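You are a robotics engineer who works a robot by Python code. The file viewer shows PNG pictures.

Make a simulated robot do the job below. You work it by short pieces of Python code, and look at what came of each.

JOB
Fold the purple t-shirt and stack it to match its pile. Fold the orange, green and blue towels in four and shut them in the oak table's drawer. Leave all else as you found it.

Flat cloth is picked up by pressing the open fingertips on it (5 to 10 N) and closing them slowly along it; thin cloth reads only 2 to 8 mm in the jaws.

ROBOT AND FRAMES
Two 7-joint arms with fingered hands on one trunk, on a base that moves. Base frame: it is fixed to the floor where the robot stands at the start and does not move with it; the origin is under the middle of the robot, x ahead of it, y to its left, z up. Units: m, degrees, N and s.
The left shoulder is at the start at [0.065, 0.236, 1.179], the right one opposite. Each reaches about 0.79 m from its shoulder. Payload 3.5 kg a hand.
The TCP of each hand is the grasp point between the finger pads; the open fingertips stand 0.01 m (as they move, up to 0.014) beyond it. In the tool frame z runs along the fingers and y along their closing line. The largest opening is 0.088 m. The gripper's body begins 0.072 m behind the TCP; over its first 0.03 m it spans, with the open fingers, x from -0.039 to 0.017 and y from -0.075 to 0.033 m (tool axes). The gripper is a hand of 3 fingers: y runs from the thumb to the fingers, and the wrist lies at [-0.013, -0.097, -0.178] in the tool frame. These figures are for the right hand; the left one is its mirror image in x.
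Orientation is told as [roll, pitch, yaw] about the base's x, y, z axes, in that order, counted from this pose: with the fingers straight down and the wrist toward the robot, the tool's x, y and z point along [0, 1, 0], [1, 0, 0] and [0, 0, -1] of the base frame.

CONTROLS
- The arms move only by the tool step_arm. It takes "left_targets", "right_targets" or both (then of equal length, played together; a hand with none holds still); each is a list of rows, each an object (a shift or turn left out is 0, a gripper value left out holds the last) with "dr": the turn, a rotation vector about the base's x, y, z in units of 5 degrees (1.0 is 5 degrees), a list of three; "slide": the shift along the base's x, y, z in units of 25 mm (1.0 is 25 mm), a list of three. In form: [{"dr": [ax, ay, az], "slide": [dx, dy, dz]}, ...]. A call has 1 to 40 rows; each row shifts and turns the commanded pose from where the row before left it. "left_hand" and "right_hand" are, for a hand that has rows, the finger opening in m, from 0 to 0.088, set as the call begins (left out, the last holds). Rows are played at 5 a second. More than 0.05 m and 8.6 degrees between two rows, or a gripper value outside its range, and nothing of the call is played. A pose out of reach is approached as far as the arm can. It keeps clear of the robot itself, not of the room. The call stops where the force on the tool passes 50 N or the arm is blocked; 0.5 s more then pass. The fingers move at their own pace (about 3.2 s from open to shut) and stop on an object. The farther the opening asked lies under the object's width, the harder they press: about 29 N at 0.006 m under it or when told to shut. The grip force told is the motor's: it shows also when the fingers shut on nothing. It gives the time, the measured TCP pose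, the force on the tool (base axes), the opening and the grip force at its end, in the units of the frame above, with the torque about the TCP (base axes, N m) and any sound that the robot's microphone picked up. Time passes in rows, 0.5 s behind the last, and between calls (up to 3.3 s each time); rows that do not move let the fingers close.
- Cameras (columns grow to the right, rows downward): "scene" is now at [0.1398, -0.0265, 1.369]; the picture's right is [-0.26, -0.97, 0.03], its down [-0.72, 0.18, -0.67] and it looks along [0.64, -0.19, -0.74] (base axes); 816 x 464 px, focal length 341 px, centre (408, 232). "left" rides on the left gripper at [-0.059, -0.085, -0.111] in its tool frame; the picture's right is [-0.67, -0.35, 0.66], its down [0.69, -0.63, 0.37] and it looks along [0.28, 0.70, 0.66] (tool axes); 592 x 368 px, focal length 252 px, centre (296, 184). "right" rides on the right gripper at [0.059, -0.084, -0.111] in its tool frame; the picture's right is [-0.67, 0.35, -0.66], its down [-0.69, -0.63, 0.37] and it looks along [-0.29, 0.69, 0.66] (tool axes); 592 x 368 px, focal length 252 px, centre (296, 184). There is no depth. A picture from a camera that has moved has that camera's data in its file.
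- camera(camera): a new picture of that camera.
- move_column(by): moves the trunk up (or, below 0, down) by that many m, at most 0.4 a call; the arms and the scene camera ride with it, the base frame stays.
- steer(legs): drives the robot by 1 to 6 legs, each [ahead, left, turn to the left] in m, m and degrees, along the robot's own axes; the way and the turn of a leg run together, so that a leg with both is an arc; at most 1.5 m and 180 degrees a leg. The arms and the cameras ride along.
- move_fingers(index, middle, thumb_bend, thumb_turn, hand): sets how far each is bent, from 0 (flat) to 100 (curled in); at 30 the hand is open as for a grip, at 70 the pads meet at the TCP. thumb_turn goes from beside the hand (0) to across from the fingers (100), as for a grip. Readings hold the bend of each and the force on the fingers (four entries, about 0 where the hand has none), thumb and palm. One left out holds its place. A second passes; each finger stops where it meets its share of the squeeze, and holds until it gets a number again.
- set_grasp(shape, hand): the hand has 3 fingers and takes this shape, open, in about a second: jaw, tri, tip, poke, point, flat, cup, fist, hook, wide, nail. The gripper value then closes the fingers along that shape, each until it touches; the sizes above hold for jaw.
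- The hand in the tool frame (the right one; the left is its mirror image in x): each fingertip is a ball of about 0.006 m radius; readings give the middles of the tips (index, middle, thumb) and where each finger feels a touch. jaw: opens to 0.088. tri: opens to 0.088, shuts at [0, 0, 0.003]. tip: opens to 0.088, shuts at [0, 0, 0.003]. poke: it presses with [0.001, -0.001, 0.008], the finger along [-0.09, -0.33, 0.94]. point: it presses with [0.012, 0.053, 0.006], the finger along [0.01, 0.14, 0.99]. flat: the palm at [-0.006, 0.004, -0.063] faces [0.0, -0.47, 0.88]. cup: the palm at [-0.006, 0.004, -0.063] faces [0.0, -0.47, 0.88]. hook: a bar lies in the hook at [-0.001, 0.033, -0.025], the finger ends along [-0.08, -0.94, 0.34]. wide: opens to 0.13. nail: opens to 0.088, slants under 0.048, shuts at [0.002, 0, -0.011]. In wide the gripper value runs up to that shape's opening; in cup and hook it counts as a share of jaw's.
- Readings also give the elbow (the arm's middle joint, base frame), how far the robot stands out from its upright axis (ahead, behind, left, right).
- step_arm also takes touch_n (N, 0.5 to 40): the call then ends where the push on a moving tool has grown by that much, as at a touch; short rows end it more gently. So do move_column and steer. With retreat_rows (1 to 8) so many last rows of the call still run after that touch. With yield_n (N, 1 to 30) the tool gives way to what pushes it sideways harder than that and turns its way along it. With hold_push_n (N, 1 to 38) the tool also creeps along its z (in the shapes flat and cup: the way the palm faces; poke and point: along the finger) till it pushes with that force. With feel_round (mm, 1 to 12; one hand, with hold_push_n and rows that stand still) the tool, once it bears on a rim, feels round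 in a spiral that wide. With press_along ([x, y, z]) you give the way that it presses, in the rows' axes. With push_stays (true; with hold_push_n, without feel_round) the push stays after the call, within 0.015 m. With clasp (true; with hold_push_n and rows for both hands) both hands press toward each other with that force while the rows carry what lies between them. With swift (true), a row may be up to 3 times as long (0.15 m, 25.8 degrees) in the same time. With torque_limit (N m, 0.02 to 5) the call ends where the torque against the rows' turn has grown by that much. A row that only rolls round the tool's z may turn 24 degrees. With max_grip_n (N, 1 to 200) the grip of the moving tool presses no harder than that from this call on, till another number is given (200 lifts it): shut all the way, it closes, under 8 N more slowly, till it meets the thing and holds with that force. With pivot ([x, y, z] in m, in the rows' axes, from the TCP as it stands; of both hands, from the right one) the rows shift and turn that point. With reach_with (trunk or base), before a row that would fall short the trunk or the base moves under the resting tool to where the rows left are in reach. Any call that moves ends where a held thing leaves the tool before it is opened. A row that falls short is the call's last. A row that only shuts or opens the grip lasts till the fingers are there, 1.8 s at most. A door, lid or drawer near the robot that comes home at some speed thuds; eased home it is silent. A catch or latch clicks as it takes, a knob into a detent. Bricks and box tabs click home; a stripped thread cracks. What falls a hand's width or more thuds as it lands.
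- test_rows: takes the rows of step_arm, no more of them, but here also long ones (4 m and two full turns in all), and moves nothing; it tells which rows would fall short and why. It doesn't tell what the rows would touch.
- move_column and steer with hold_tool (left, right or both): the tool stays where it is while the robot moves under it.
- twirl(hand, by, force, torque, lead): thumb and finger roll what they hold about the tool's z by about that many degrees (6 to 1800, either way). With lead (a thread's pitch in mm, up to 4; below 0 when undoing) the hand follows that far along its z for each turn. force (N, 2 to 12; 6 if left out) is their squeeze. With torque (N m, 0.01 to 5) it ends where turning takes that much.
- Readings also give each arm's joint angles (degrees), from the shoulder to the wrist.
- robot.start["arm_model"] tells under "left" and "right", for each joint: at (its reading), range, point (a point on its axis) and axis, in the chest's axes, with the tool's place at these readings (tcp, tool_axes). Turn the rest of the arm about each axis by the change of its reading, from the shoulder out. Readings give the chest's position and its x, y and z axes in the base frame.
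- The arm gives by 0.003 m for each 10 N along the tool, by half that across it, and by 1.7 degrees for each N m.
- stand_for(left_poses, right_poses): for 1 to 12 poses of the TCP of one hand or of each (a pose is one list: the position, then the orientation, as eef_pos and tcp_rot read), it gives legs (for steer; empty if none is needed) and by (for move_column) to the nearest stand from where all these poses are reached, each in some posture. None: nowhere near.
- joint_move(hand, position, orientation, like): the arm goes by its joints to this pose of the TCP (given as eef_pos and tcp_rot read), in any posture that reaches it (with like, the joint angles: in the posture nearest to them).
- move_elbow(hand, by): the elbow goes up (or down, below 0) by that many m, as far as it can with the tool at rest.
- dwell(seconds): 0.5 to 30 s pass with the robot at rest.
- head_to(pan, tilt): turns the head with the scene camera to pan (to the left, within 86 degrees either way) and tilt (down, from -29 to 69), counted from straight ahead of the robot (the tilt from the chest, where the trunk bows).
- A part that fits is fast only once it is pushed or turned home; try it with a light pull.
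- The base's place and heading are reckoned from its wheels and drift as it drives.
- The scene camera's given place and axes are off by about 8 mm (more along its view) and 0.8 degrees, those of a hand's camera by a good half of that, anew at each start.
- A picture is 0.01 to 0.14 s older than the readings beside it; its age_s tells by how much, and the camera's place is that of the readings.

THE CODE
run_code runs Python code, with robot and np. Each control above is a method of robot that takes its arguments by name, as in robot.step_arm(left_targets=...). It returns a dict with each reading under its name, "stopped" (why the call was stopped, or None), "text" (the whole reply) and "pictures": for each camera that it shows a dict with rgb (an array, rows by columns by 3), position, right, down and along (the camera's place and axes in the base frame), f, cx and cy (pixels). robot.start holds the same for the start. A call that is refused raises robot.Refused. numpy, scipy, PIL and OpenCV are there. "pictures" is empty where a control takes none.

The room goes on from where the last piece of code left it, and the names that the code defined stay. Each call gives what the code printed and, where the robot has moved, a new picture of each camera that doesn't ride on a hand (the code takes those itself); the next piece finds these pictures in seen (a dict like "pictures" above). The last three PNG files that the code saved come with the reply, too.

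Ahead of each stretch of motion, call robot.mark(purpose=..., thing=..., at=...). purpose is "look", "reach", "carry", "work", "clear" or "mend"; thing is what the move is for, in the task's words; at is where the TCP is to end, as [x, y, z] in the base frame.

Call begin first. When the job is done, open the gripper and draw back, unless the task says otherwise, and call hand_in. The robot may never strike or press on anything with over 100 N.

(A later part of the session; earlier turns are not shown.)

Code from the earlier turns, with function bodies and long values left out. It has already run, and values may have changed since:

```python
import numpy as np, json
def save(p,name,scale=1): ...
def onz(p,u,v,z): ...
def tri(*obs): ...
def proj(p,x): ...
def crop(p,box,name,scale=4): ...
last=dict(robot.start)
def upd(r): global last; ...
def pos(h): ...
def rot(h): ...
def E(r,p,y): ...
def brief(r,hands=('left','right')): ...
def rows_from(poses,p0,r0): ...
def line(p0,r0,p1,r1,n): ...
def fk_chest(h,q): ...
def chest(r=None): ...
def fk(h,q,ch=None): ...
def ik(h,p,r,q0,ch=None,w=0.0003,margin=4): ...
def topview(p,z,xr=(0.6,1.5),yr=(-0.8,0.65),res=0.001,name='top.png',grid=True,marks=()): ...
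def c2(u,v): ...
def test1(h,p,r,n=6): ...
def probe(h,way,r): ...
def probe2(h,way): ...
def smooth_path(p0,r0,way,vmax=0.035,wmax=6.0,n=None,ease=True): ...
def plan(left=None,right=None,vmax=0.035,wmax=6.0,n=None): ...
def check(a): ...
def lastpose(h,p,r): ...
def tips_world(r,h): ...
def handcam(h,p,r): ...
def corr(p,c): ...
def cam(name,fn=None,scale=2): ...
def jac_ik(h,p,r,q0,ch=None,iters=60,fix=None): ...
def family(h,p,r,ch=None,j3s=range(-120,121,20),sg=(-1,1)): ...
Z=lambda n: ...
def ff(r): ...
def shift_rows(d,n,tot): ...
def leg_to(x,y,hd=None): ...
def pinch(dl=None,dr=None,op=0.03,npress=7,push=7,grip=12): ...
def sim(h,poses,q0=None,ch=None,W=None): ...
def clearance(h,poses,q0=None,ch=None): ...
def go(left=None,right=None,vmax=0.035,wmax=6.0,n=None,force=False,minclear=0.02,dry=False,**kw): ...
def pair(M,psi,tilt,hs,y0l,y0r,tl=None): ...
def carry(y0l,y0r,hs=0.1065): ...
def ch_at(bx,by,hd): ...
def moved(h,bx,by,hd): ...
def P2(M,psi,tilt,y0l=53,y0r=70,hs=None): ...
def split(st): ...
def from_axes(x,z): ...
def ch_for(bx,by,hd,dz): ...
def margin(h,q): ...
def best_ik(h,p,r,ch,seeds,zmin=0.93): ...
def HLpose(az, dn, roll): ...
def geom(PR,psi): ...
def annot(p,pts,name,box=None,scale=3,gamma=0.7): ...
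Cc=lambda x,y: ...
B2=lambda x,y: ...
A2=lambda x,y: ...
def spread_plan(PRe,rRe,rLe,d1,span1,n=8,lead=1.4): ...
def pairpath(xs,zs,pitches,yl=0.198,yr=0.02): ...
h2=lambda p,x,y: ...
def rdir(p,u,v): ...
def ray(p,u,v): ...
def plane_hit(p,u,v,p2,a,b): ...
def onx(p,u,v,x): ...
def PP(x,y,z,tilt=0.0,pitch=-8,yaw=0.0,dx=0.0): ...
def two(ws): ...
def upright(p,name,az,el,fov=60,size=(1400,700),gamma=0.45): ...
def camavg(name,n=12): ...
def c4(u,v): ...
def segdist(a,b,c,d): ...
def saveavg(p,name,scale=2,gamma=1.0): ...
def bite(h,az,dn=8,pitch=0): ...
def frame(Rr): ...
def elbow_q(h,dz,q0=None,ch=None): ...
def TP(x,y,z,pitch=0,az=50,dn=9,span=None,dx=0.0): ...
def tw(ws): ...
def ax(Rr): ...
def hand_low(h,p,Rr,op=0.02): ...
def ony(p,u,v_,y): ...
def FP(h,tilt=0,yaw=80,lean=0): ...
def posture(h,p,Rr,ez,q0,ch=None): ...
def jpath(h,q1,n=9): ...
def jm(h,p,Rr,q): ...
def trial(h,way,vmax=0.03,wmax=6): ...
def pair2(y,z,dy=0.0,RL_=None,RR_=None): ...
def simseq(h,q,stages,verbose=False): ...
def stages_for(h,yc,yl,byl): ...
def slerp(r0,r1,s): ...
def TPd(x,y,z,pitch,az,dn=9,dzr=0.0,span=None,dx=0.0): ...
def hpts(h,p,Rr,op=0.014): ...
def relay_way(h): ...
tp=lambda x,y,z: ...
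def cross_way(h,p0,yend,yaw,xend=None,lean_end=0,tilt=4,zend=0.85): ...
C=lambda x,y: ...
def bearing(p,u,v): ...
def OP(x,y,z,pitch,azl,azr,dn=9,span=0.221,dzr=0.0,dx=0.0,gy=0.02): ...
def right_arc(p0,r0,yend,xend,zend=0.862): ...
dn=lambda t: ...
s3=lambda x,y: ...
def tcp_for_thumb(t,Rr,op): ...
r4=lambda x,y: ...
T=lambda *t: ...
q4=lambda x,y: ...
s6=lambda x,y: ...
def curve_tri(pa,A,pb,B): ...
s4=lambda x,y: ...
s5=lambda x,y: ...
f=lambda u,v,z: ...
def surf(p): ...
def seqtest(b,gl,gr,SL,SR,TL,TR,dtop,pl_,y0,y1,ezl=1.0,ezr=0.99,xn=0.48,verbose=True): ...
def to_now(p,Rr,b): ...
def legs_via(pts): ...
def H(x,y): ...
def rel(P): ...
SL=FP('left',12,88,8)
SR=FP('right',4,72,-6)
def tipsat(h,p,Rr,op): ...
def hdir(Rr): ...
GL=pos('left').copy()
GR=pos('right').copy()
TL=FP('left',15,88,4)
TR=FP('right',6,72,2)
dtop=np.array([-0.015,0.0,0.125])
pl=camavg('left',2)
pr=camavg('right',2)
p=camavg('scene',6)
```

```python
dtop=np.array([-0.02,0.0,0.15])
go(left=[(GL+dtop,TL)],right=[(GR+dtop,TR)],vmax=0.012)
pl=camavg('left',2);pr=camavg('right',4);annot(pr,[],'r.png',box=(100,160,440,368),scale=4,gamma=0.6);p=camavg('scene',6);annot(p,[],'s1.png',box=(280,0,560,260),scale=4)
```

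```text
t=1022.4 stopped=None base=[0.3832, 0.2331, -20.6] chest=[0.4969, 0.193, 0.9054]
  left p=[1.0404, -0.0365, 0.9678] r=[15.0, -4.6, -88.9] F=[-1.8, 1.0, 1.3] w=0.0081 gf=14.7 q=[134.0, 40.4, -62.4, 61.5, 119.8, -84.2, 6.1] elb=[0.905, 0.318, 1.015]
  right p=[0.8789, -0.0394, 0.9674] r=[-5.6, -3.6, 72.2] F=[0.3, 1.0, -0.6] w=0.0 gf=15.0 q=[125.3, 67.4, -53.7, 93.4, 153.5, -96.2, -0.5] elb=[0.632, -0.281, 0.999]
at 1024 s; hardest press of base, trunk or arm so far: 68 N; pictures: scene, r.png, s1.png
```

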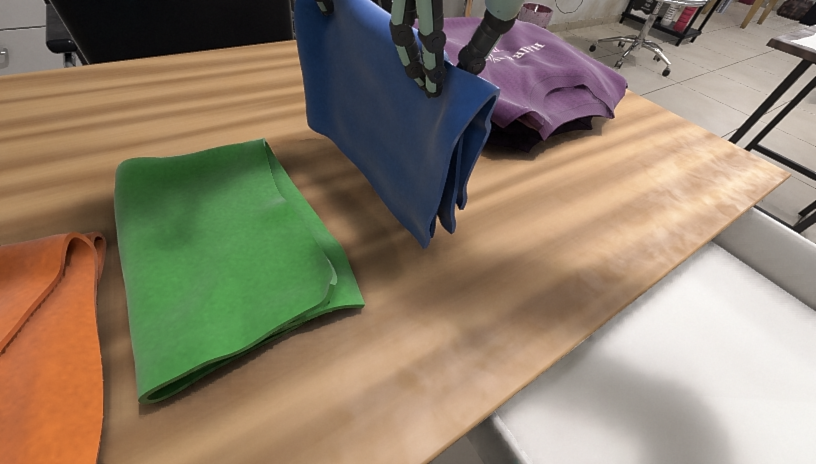

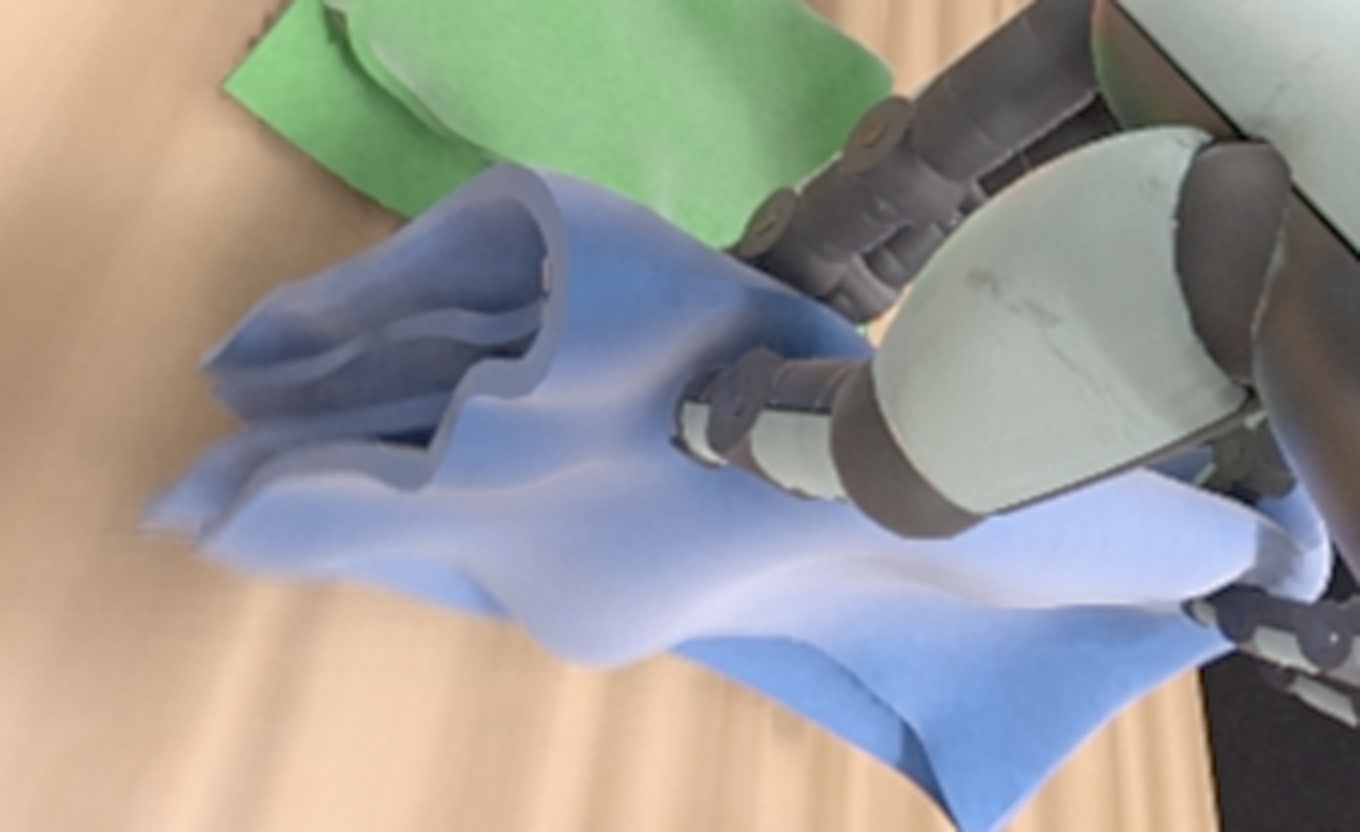

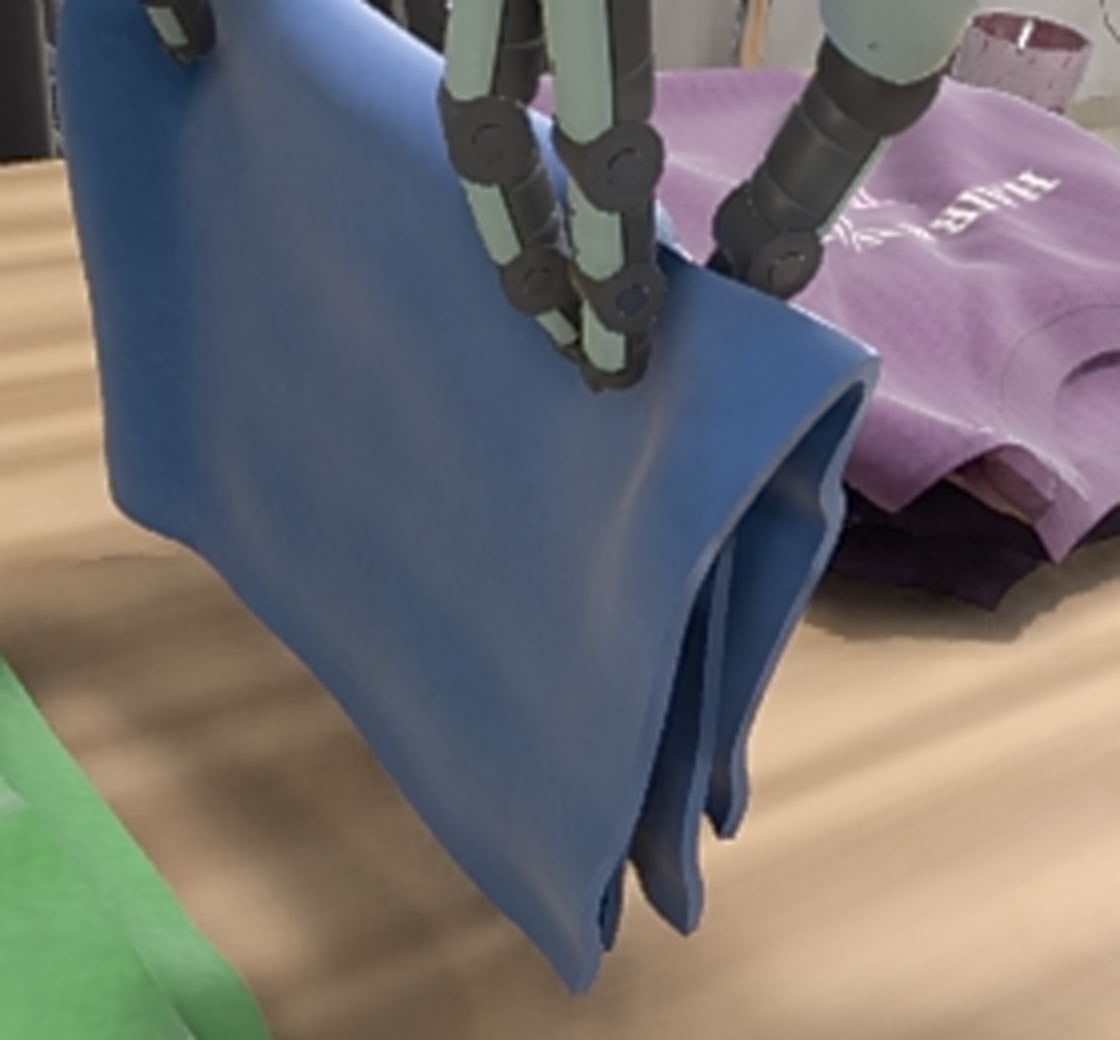

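```python
for nm,a,b in [('bottom',(424.5,248.3),(150.8,252)),('second',(432.5,237.3),(154,257)),('third',(452,233.8),(135,292)),('top',(462,209.5),(150,297))]:
    print(nm,tri((p,*a),(pr,*b)))
# model of a leg: body velocity constant along the arc
def leg_arc(x0,y0,h0,x1,y1,h1):
    t=np.radians(h1-h0);k=1 if abs(t)<1e-6 else np.sin(t/2)/(t/2);a=np.radians(h0)+t/2
    c,s=np.cos(a),np.sin(a);dx,dy=x1-x0,y1-y0
    return [float((c*dx+s*dy)/k),float((-s*dx+c*dy)/k),float(h1-h0)]
def legs_via(pts):
    x,y,h=last['robot x, y, heading'];out=[]
    for (x1,y1,h1) in pts:
        h1=h if h1 is None else h1
        out.append(leg_arc(x,y,h,x1,y1,h1));x,y,h=x1,y1,h1
    return out
bx,by,bh=last['robot x, y, heading']
for PB in [(-0.01,-0.21,bh),(-0.005,-0.23,bh),(0.0,-0.19,bh)]:
  ch2=ch_for(*PB,-0.052);print(PB)
  for h,Rt,Rs,xx in (('left',TL,SL,0.655),('right',TR,SR,0.495)):
    p2=pos(h)+[PB[0]-bx,PB[1]-by,0]
    o=simseq(h,np.array(last[h+'_joint angles']),[(ch2,p2,Rt,[(np.array([xx,-0.50,0.835]),Rt)]),(ch2,np.array([xx,-0.50,0.835]),Rt,[(np.array([xx,-0.375,0.71]),Rs)])])
    print(' ',h,p2.round(3),[(float(x[0]),x[1],float(x[2]),x[3],x[4]) for x in o])
```

```text
bottom (array([ 0.846 , -0.0336,  0.8257]), [0.0011, 0.0011])
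second (array([ 0.8462, -0.0402,  0.8383]), [0.0015, 0.0015])
third (array([ 0.8477, -0.0664,  0.8276]), [0.0007, 0.0007])
top (array([ 0.8497, -0.0717,  0.8571]), [0.0012, 0.0012])
(-0.01, -0.21, -20.6)
  left [ 0.647 -0.48   0.968] [(0.11, 39, 0.0003, array([119.,  38., -66.,  67., 106., -68.,   3.]), array([ 0.527, -0.125,  0.943])), (0.037, 51, 0.0002, array([ 96.,  59., -63.,  93.,  99., -51.,  -5.]), array([0.529, 0.015, 0.87 ]))]
  right [ 0.486 -0.482  0.967] [(0.168, 12, 0.0002, array([104.,  69., -53., 102., 139., -81., -14.]), array([ 0.223, -0.748,  0.928])), (0.063, 27, 0.0002, array([104.,  48., -68., 106., 111., -71.,   5.]), array([ 0.3  , -0.685,  0.883]))]
(-0.005, -0.23, -20.6)
  left [ 0.652 -0.5    0.968] [(0.11, 39, 0.0002, array([118.,  42., -66.,  74., 106., -68.,   5.]), array([ 0.536, -0.122,  0.943])), (0.039, 47, 0.0002, array([ 94.,  63., -63.,  97.,  99., -51.,  -5.]), array([0.529, 0.015, 0.872]))]
  right [ 0.491 -0.503  0.967] [(0.168, 12, 0.0002, array([105.,  68., -54., 104., 137., -79., -11.]), array([ 0.233, -0.765,  0.93 ])), (0.064, 30, 0.0002, array([105.,  46., -69., 107., 108., -71.,   9.]), array([ 0.314, -0.694,  0.885]))]
(0.0, -0.19, -20.6)
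  left [ 0.657 -0.46   0.968] [(0.112, 39, 0.0002, array([120.,  35., -67.,  65., 106., -68.,   4.]), array([ 0.531, -0.123,  0.945])), (0.039, 51, 0.0002, array([ 98.,  57., -65.,  93.,  96., -51.,  -1.]), array([0.542, 0.02 , 0.872]))]
  right [ 0.496 -0.462  0.967] [(0.168, 12, 0.0002, array([102.,  72., -52., 103., 141., -82., -16.]), array([ 0.216, -0.737,  0.929])), (0.062, 25, 0.0002, array([102.,  52., -66., 109., 111., -72.,   4.]), array([ 0.295, -0.681,  0.882]))]
at 1024 s; hardest press of base, trunk or arm so far: 68 N; pictures: none, as the robot has not moved
```

```python
robot.mark(purpose='carry',thing='blue towel',at=[0.495,-0.47,0.967])
L=legs_via([(0.10,0.228,None),(0.0,-0.20,None)]);print(L)
r=upd(robot.steer(legs=L));brief(r);print([l for l in r['text'].split('\n') if 'lean' in l or 'stop' in l])
p=camavg('scene',4);saveavg(p,'s0.png');pl=camavg('left',2);pr=camavg('right',2);saveavg(pr,'r.png');saveavg(pl,'l.png')
```

```text
[[-0.2632976681144133, -0.10441545846048032, 0.0], [0.056982271943315066, -0.4358176461367508, 0.0]]
t=1028.0 stopped=None base=[-0.0092, -0.2051, -19.9] chest=[0.1082, -0.2443, 0.9054]
  left p=[0.6538, -0.469, 0.9683] r=[15.0, -4.7, -88.5] F=[-3.5, -0.2, -0.8] w=0.0081 gf=14.7 q=[133.9, 40.6, -62.3, 61.6, 119.8, -84.2, 6.1] elb=[0.516, -0.116, 1.015]
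  right p=[0.4914, -0.4733, 0.9679] r=[-5.6, -3.5, 72.6] F=[1.3, -0.4, 0.8] w=0.0 gf=14.9 q=[125.3, 67.4, -53.7, 93.6, 153.5, -96.2, -0.4] elb=[0.247, -0.719, 1.0]
['stops so far: 2']
at 1030 s; hardest press of base, trunk or arm so far: 68 N; pictures: scene, s0.png, r.png, l.png
```

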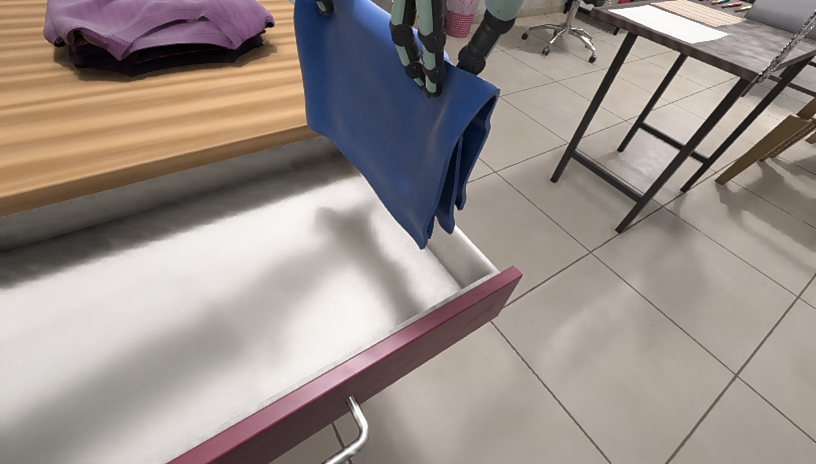

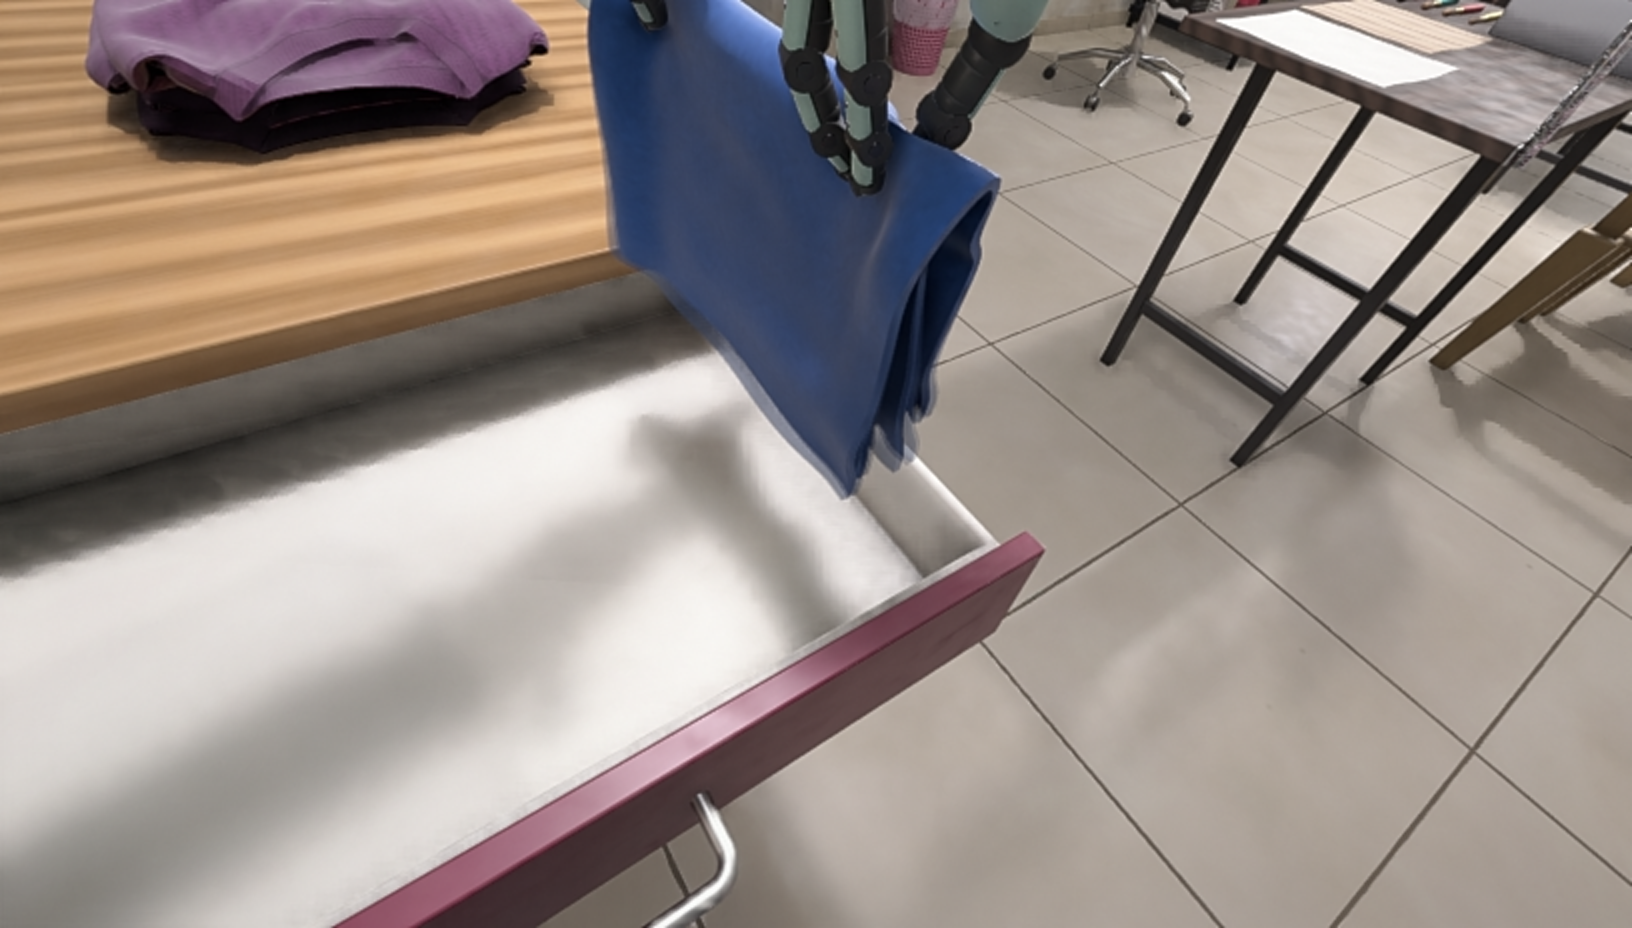

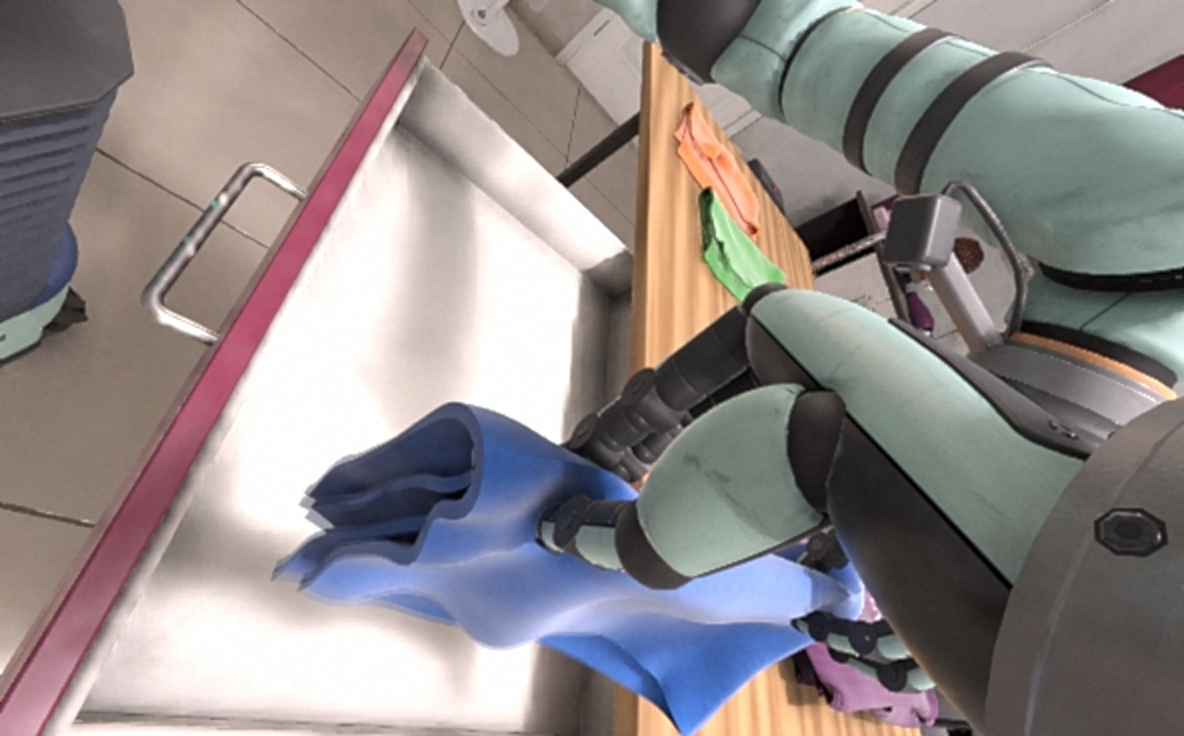

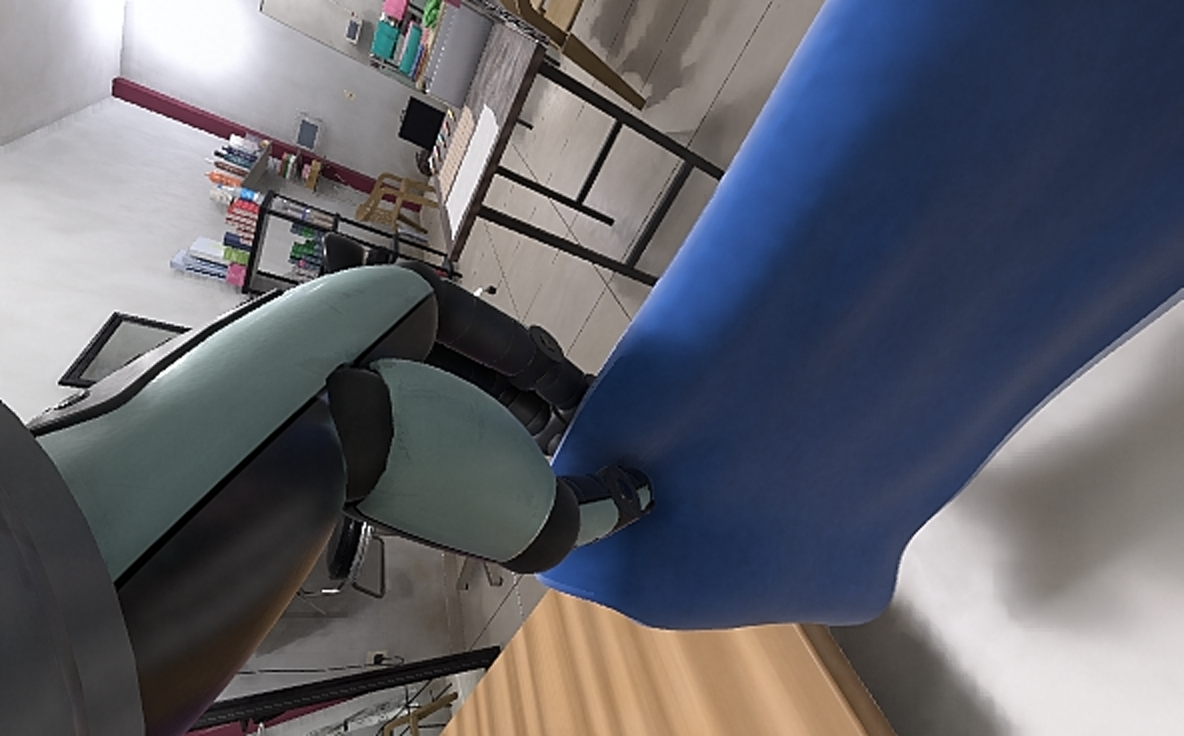

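```python
print('panel top',[onz(p,*H(*x),0.771).round(3) for x in [(1026,532),(1045,548),(335,926),(410,926)]])
print('right wall top',[onz(p,*H(*x),0.76).round(3) for x in [(915,465),(988,545),(998,543)]])
print('front wall inner top',[onz(p,*H(*x),0.76).round(3) for x in [(922,577),(700,698),(330,918)]])
for z in (0.68,0.685,0.69):
  print(z,'right wall foot',[onz(p,*H(*x),z).round(3) for x in [(858,500),(920,575)]],'back foot',[onz(p,*H(*x),z).round(3) for x in [(660,312),(300,415),(10,500)]])
  print(z,' R: left foot',[onz(pr,*H(*x),z).round(3) for x in [(398,122),(612,296)]],'right foot',[onz(pr,*H(*x),z).round(3) for x in [(80,712),(400,724)]])
print('table edge',[onz(p,*H(*x),0.802).round(3) for x in [(610,248),(0,397)]],[onz(pr,*H(*x),0.802).round(3) for x in [(645,360),(636,730)]])
print('R panel',[onz(pr,*H(*x),0.771).round(3) for x in [(417,30),(428,38),(30,736)]], 'left wall top',[onz(pr,*H(*x),0.76).round(3) for x in [(425,60),(628,252)]])
```

```text
panel top [array([ 0.427, -0.576,  0.771]), array([ 0.413, -0.579,  0.771]), array([ 0.408, -0.234,  0.771]), array([ 0.395, -0.256,  0.771])]
right wall top [array([ 0.502, -0.556,  0.76 ]), array([ 0.434, -0.559,  0.76 ]), array([ 0.432, -0.565,  0.76 ])]
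front wall inner top [array([ 0.434, -0.512,  0.76 ]), array([ 0.428, -0.379,  0.76 ]), array([ 0.415, -0.229,  0.76 ])]
0.68 right wall foot [array([ 0.543, -0.553,  0.68 ]), array([ 0.469, -0.557,  0.68 ])] back foot [array([ 0.811, -0.506,  0.68 ]), array([ 0.794, -0.218,  0.68 ]), array([ 0.782, -0.057,  0.68 ])]
0.68  R: left foot [array([ 0.422, -0.021,  0.68 ]), array([0.78 , 0.004, 0.68 ])] right foot [array([ 0.447, -0.553,  0.68 ]), array([ 0.623, -0.542,  0.68 ])]
0.685 right wall foot [array([ 0.54 , -0.55 ,  0.685]), array([ 0.467, -0.554,  0.685])] back foot [array([ 0.804, -0.503,  0.685]), array([ 0.787, -0.22 ,  0.685]), array([ 0.776, -0.061,  0.685])]
0.685  R: left foot [array([ 0.421, -0.028,  0.685]), array([ 0.775, -0.003,  0.685])] right foot [array([ 0.446, -0.553,  0.685]), array([ 0.62 , -0.542,  0.685])]
0.69 right wall foot [array([ 0.537, -0.548,  0.69 ]), array([ 0.465, -0.551,  0.69 ])] back foot [array([ 0.798, -0.501,  0.69 ]), array([ 0.781, -0.221,  0.69 ]), array([ 0.77 , -0.065,  0.69 ])]
0.69  R: left foot [array([ 0.421, -0.034,  0.69 ]), array([ 0.77, -0.01,  0.69])] right foot [array([ 0.446, -0.553,  0.69 ]), array([ 0.617, -0.542,  0.69 ])]
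table edge [array([ 0.734, -0.448,  0.802]), array([ 0.711, -0.133,  0.802])] [array([ 0.718, -0.212,  0.802]), array([ 0.732, -0.528,  0.802])]
R panel [array([ 0.386, -0.013,  0.771]), array([ 0.397, -0.009,  0.771]), array([ 0.425, -0.558,  0.771])] left wall top [array([ 0.406, -0.023,  0.76 ]), array([ 0.721, -0.009,  0.76 ])]
at 1030 s; hardest press of base, trunk or arm so far: 68 N; pictures: none, as the robot has not moved
```

```python
DO=np.array([0.438,-0.556]);DA=np.radians(3.3)
def D(u,v,z): return np.array([DO[0]+u*np.cos(DA)-v*np.sin(DA),DO[1]+u*np.sin(DA)+v*np.cos(DA),z])
span=np.linalg.norm(pos('left')-pos('right'));print(span)
un=0.06;v0=0.04
prof=[(v0+0.004,0.90,0.0),(v0,0.83,0.1),(v0+0.028,0.802,0.3),(v0+0.073,0.76,0.65),(v0+0.12,0.714,1.0)]
wl=[(D(un+span,v,z),slerp(TL,SL,s)) for v,z,s in prof];wr=[(D(un,v,z),slerp(TR,SR,s)) for v,z,s in prof]
go(left=wl,right=wr,vmax=0.016,dry=True)
robot.mark(purpose='carry',thing='blue towel',at=wr[-1][0].tolist())
go(left=wl[:3],right=wr[:3],vmax=0.016)
p=camavg('scene',3);saveavg(p,'s0.png');pr=camavg('right',2);saveavg(pr,'r.png')
```

```text
0.16245740980330817
clear left 0.039 (23, np.float64(0.0)) end q [ 99.  58. -65.  95.  96. -52.   1.] elbow [0.542 0.012 0.872] maxerr 0.0003
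clear right 0.067 (23, np.float64(0.4)) end q [103.  55. -65. 112. 112. -72.   6.] elbow [ 0.294 -0.702  0.883] maxerr 0.0003
rows 24 ok True
t=1034.3 stopped=None base=[-0.0091, -0.2047, -19.9] chest=[0.108, -0.245, 0.9058]
  left p=[0.6562, -0.4772, 0.8018] r=[14.2, -5.6, -89.4] F=[-2.8, 0.0, -0.3] w=0.0081 gf=14.9 q=[115.9, 42.9, -66.0, 77.1, 102.4, -64.3, 5.3] elb=[0.541, -0.088, 0.926]
  right p=[0.4937, -0.4855, 0.8016] r=[-5.2, -1.3, 72.0] F=[3.1, -0.8, 1.2] w=0.0 gf=15.2 q=[102.3, 69.5, -53.1, 108.0, 133.2, -79.2, -9.6] elb=[0.231, -0.746, 0.916]
at 1034 s; hardest press of base, trunk or arm so far: 68 N; pictures: scene, s0.png, r.png
```

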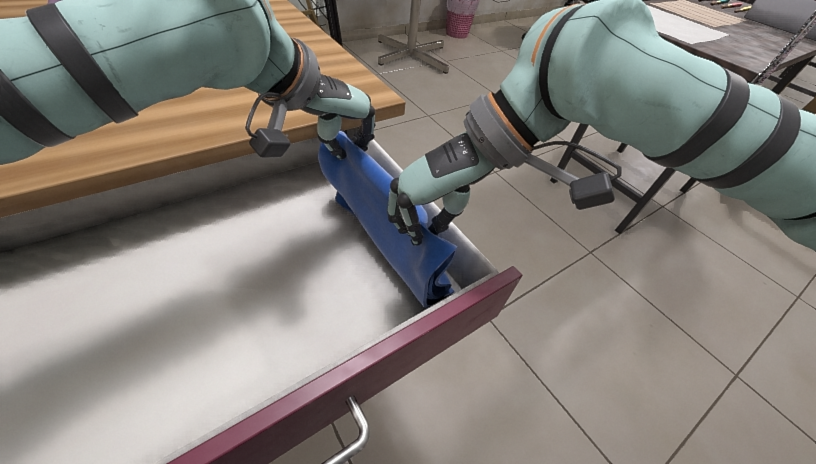

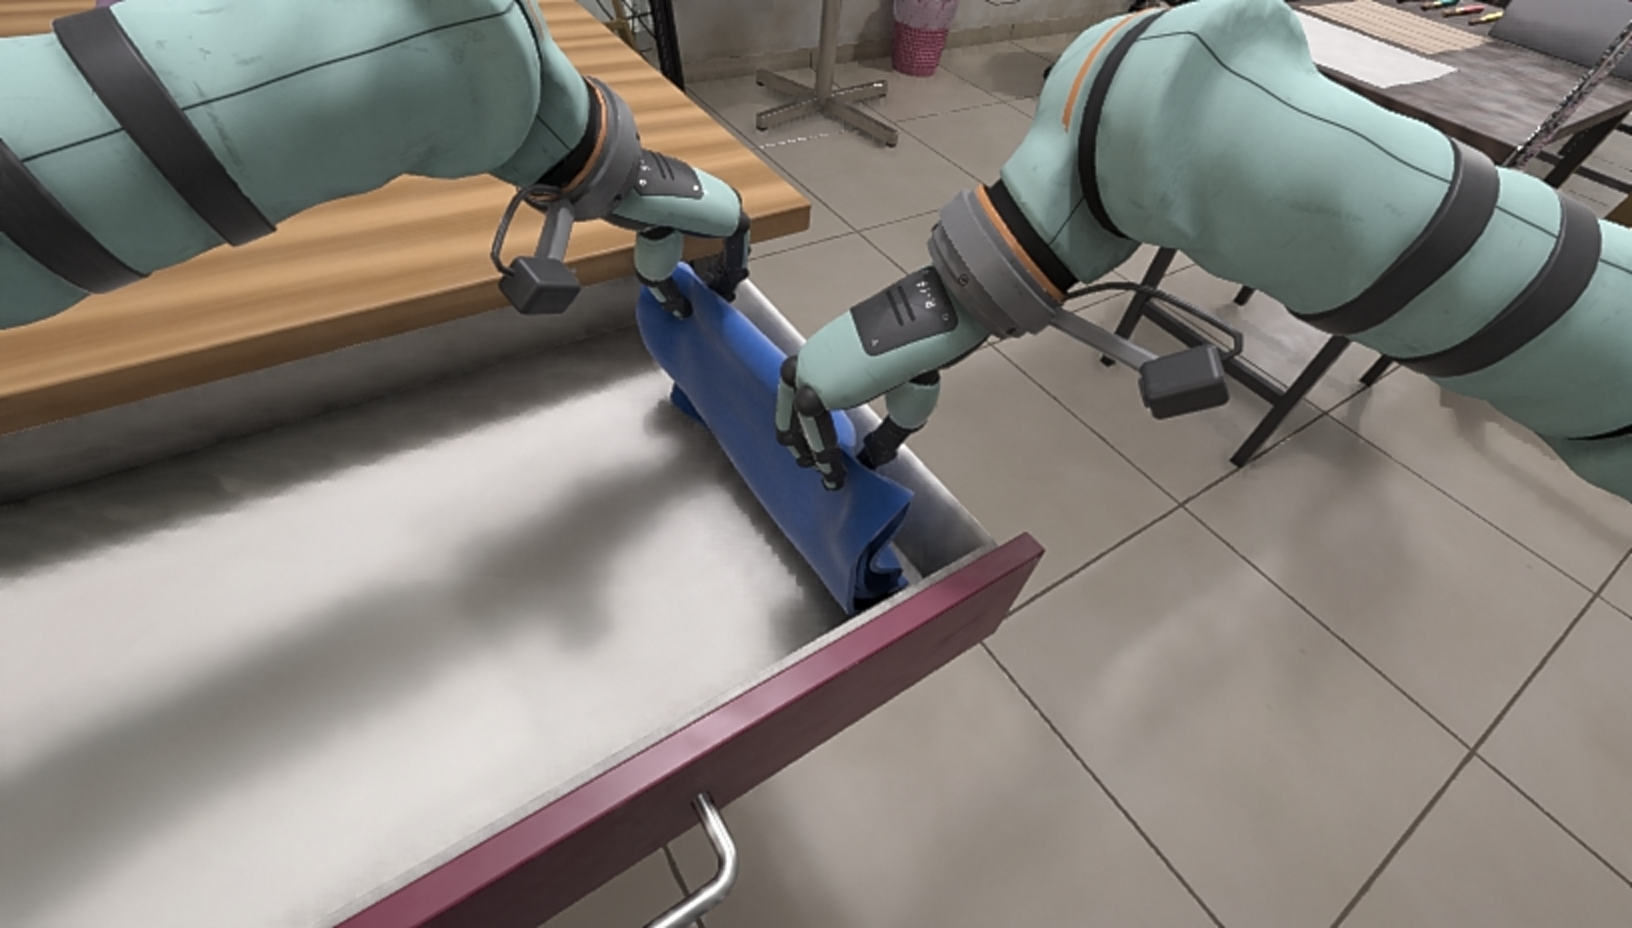

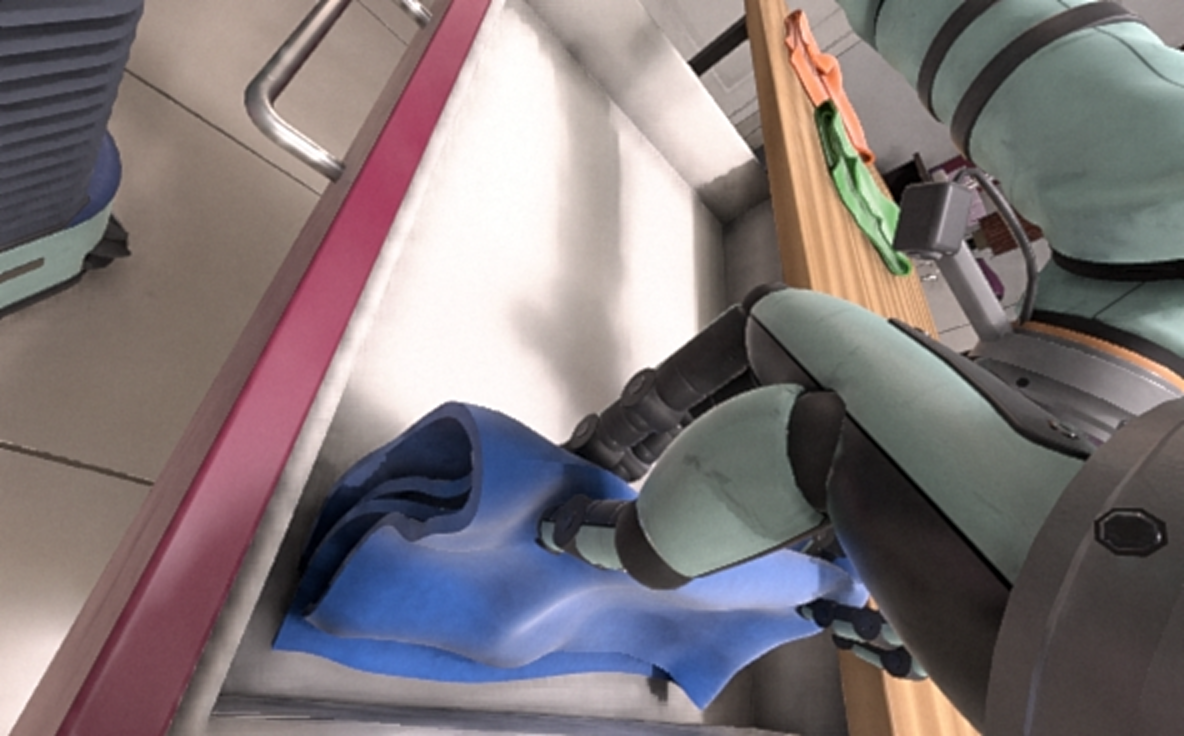

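```python
p=camavg('scene',8);annot(p,[],'s1.png',box=(300,120,480,320),scale=6,gamma=0.5);pl=camavg('left',3);annot(pl,[],'l.png',scale=2.5,gamma=0.6)
print(onz(p,337,200,0.688),onz(p,348,210,0.688))
```

```text
[ 0.68955427 -0.46984843  0.688     ] [ 0.66170071 -0.47658088  0.688     ]
at 1034 s; hardest press of base, trunk or arm so far: 68 N; pictures: s1.png, l.png
```

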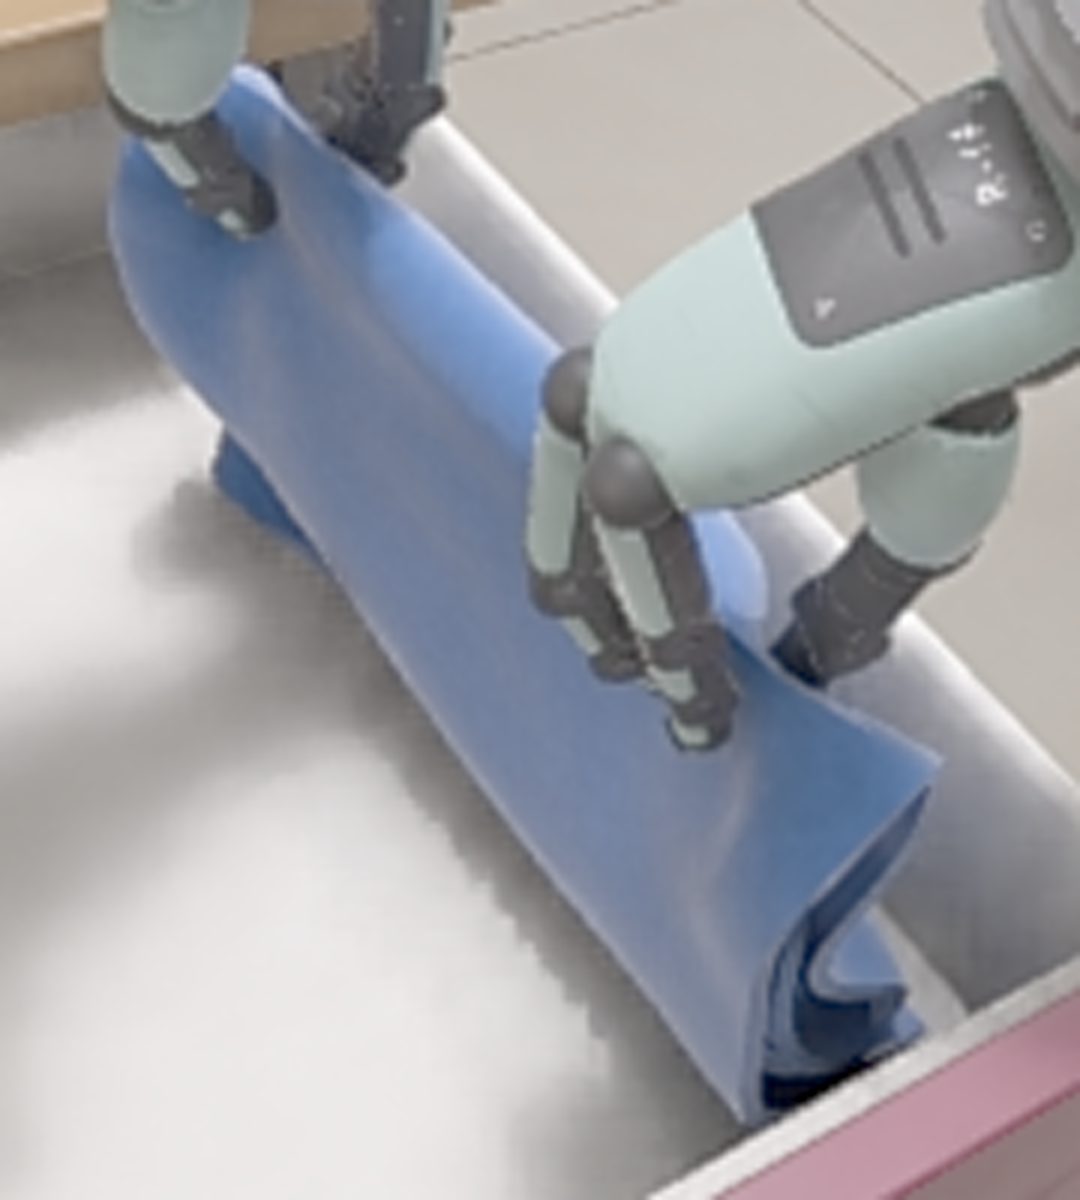

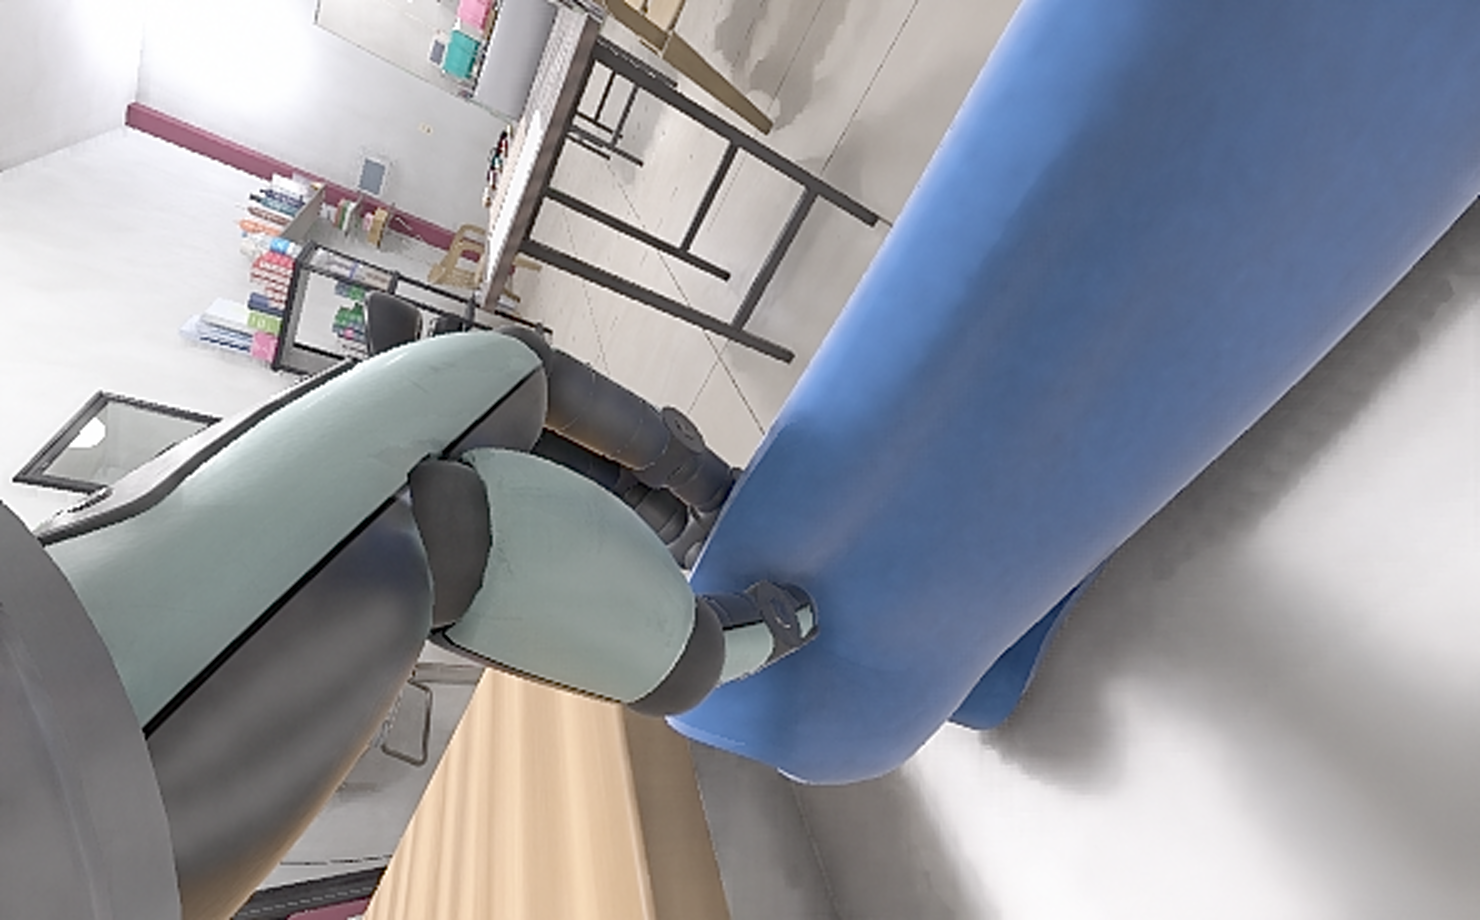

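```python
robot.mark(purpose='mend',thing='blue towel',at=D(un,0.10,0.81).tolist())
s=0.35
go(left=[(D(un+span,0.09,0.816),slerp(TL,SL,s)),(D(un+span,0.118,0.814),slerp(TL,SL,s))],right=[(D(un,0.082,0.81),slerp(TR,SR,s)),(D(un,0.102,0.808),slerp(TR,SR,s))],vmax=0.01)
p=camavg('scene',5);annot(p,[],'s1.png',box=(260,110,480,330),scale=5,gamma=0.5);pl=camavg('left',3);annot(pl,[],'l.png',scale=2,gamma=0.6);pr=camavg('right',2);saveavg(pr,'r.png')
```

```text
t=1036.5 stopped=None base=[-0.0091, -0.2047, -19.9] chest=[0.1079, -0.2446, 0.9059]
  left p=[0.653, -0.4244, 0.8145] r=[14.3, -5.7, -89.4] F=[-4.4, -0.2, -0.2] w=0.0081 gf=14.8 q=[113.9, 52.8, -64.1, 87.9, 104.6, -65.8, 7.1] elb=[0.543, -0.035, 0.931]
  right p=[0.4924, -0.4498, 0.8088] r=[-5.1, -0.8, 72.0] F=[3.3, -1.8, -0.3] w=0.0 gf=15.6 q=[106.7, 66.0, -56.0, 109.8, 130.3, -77.7, -3.6] elb=[0.25, -0.734, 0.924]
at 1037 s; hardest press of base, trunk or arm so far: 68 N; pictures: scene, s1.png, l.png, r.png
```

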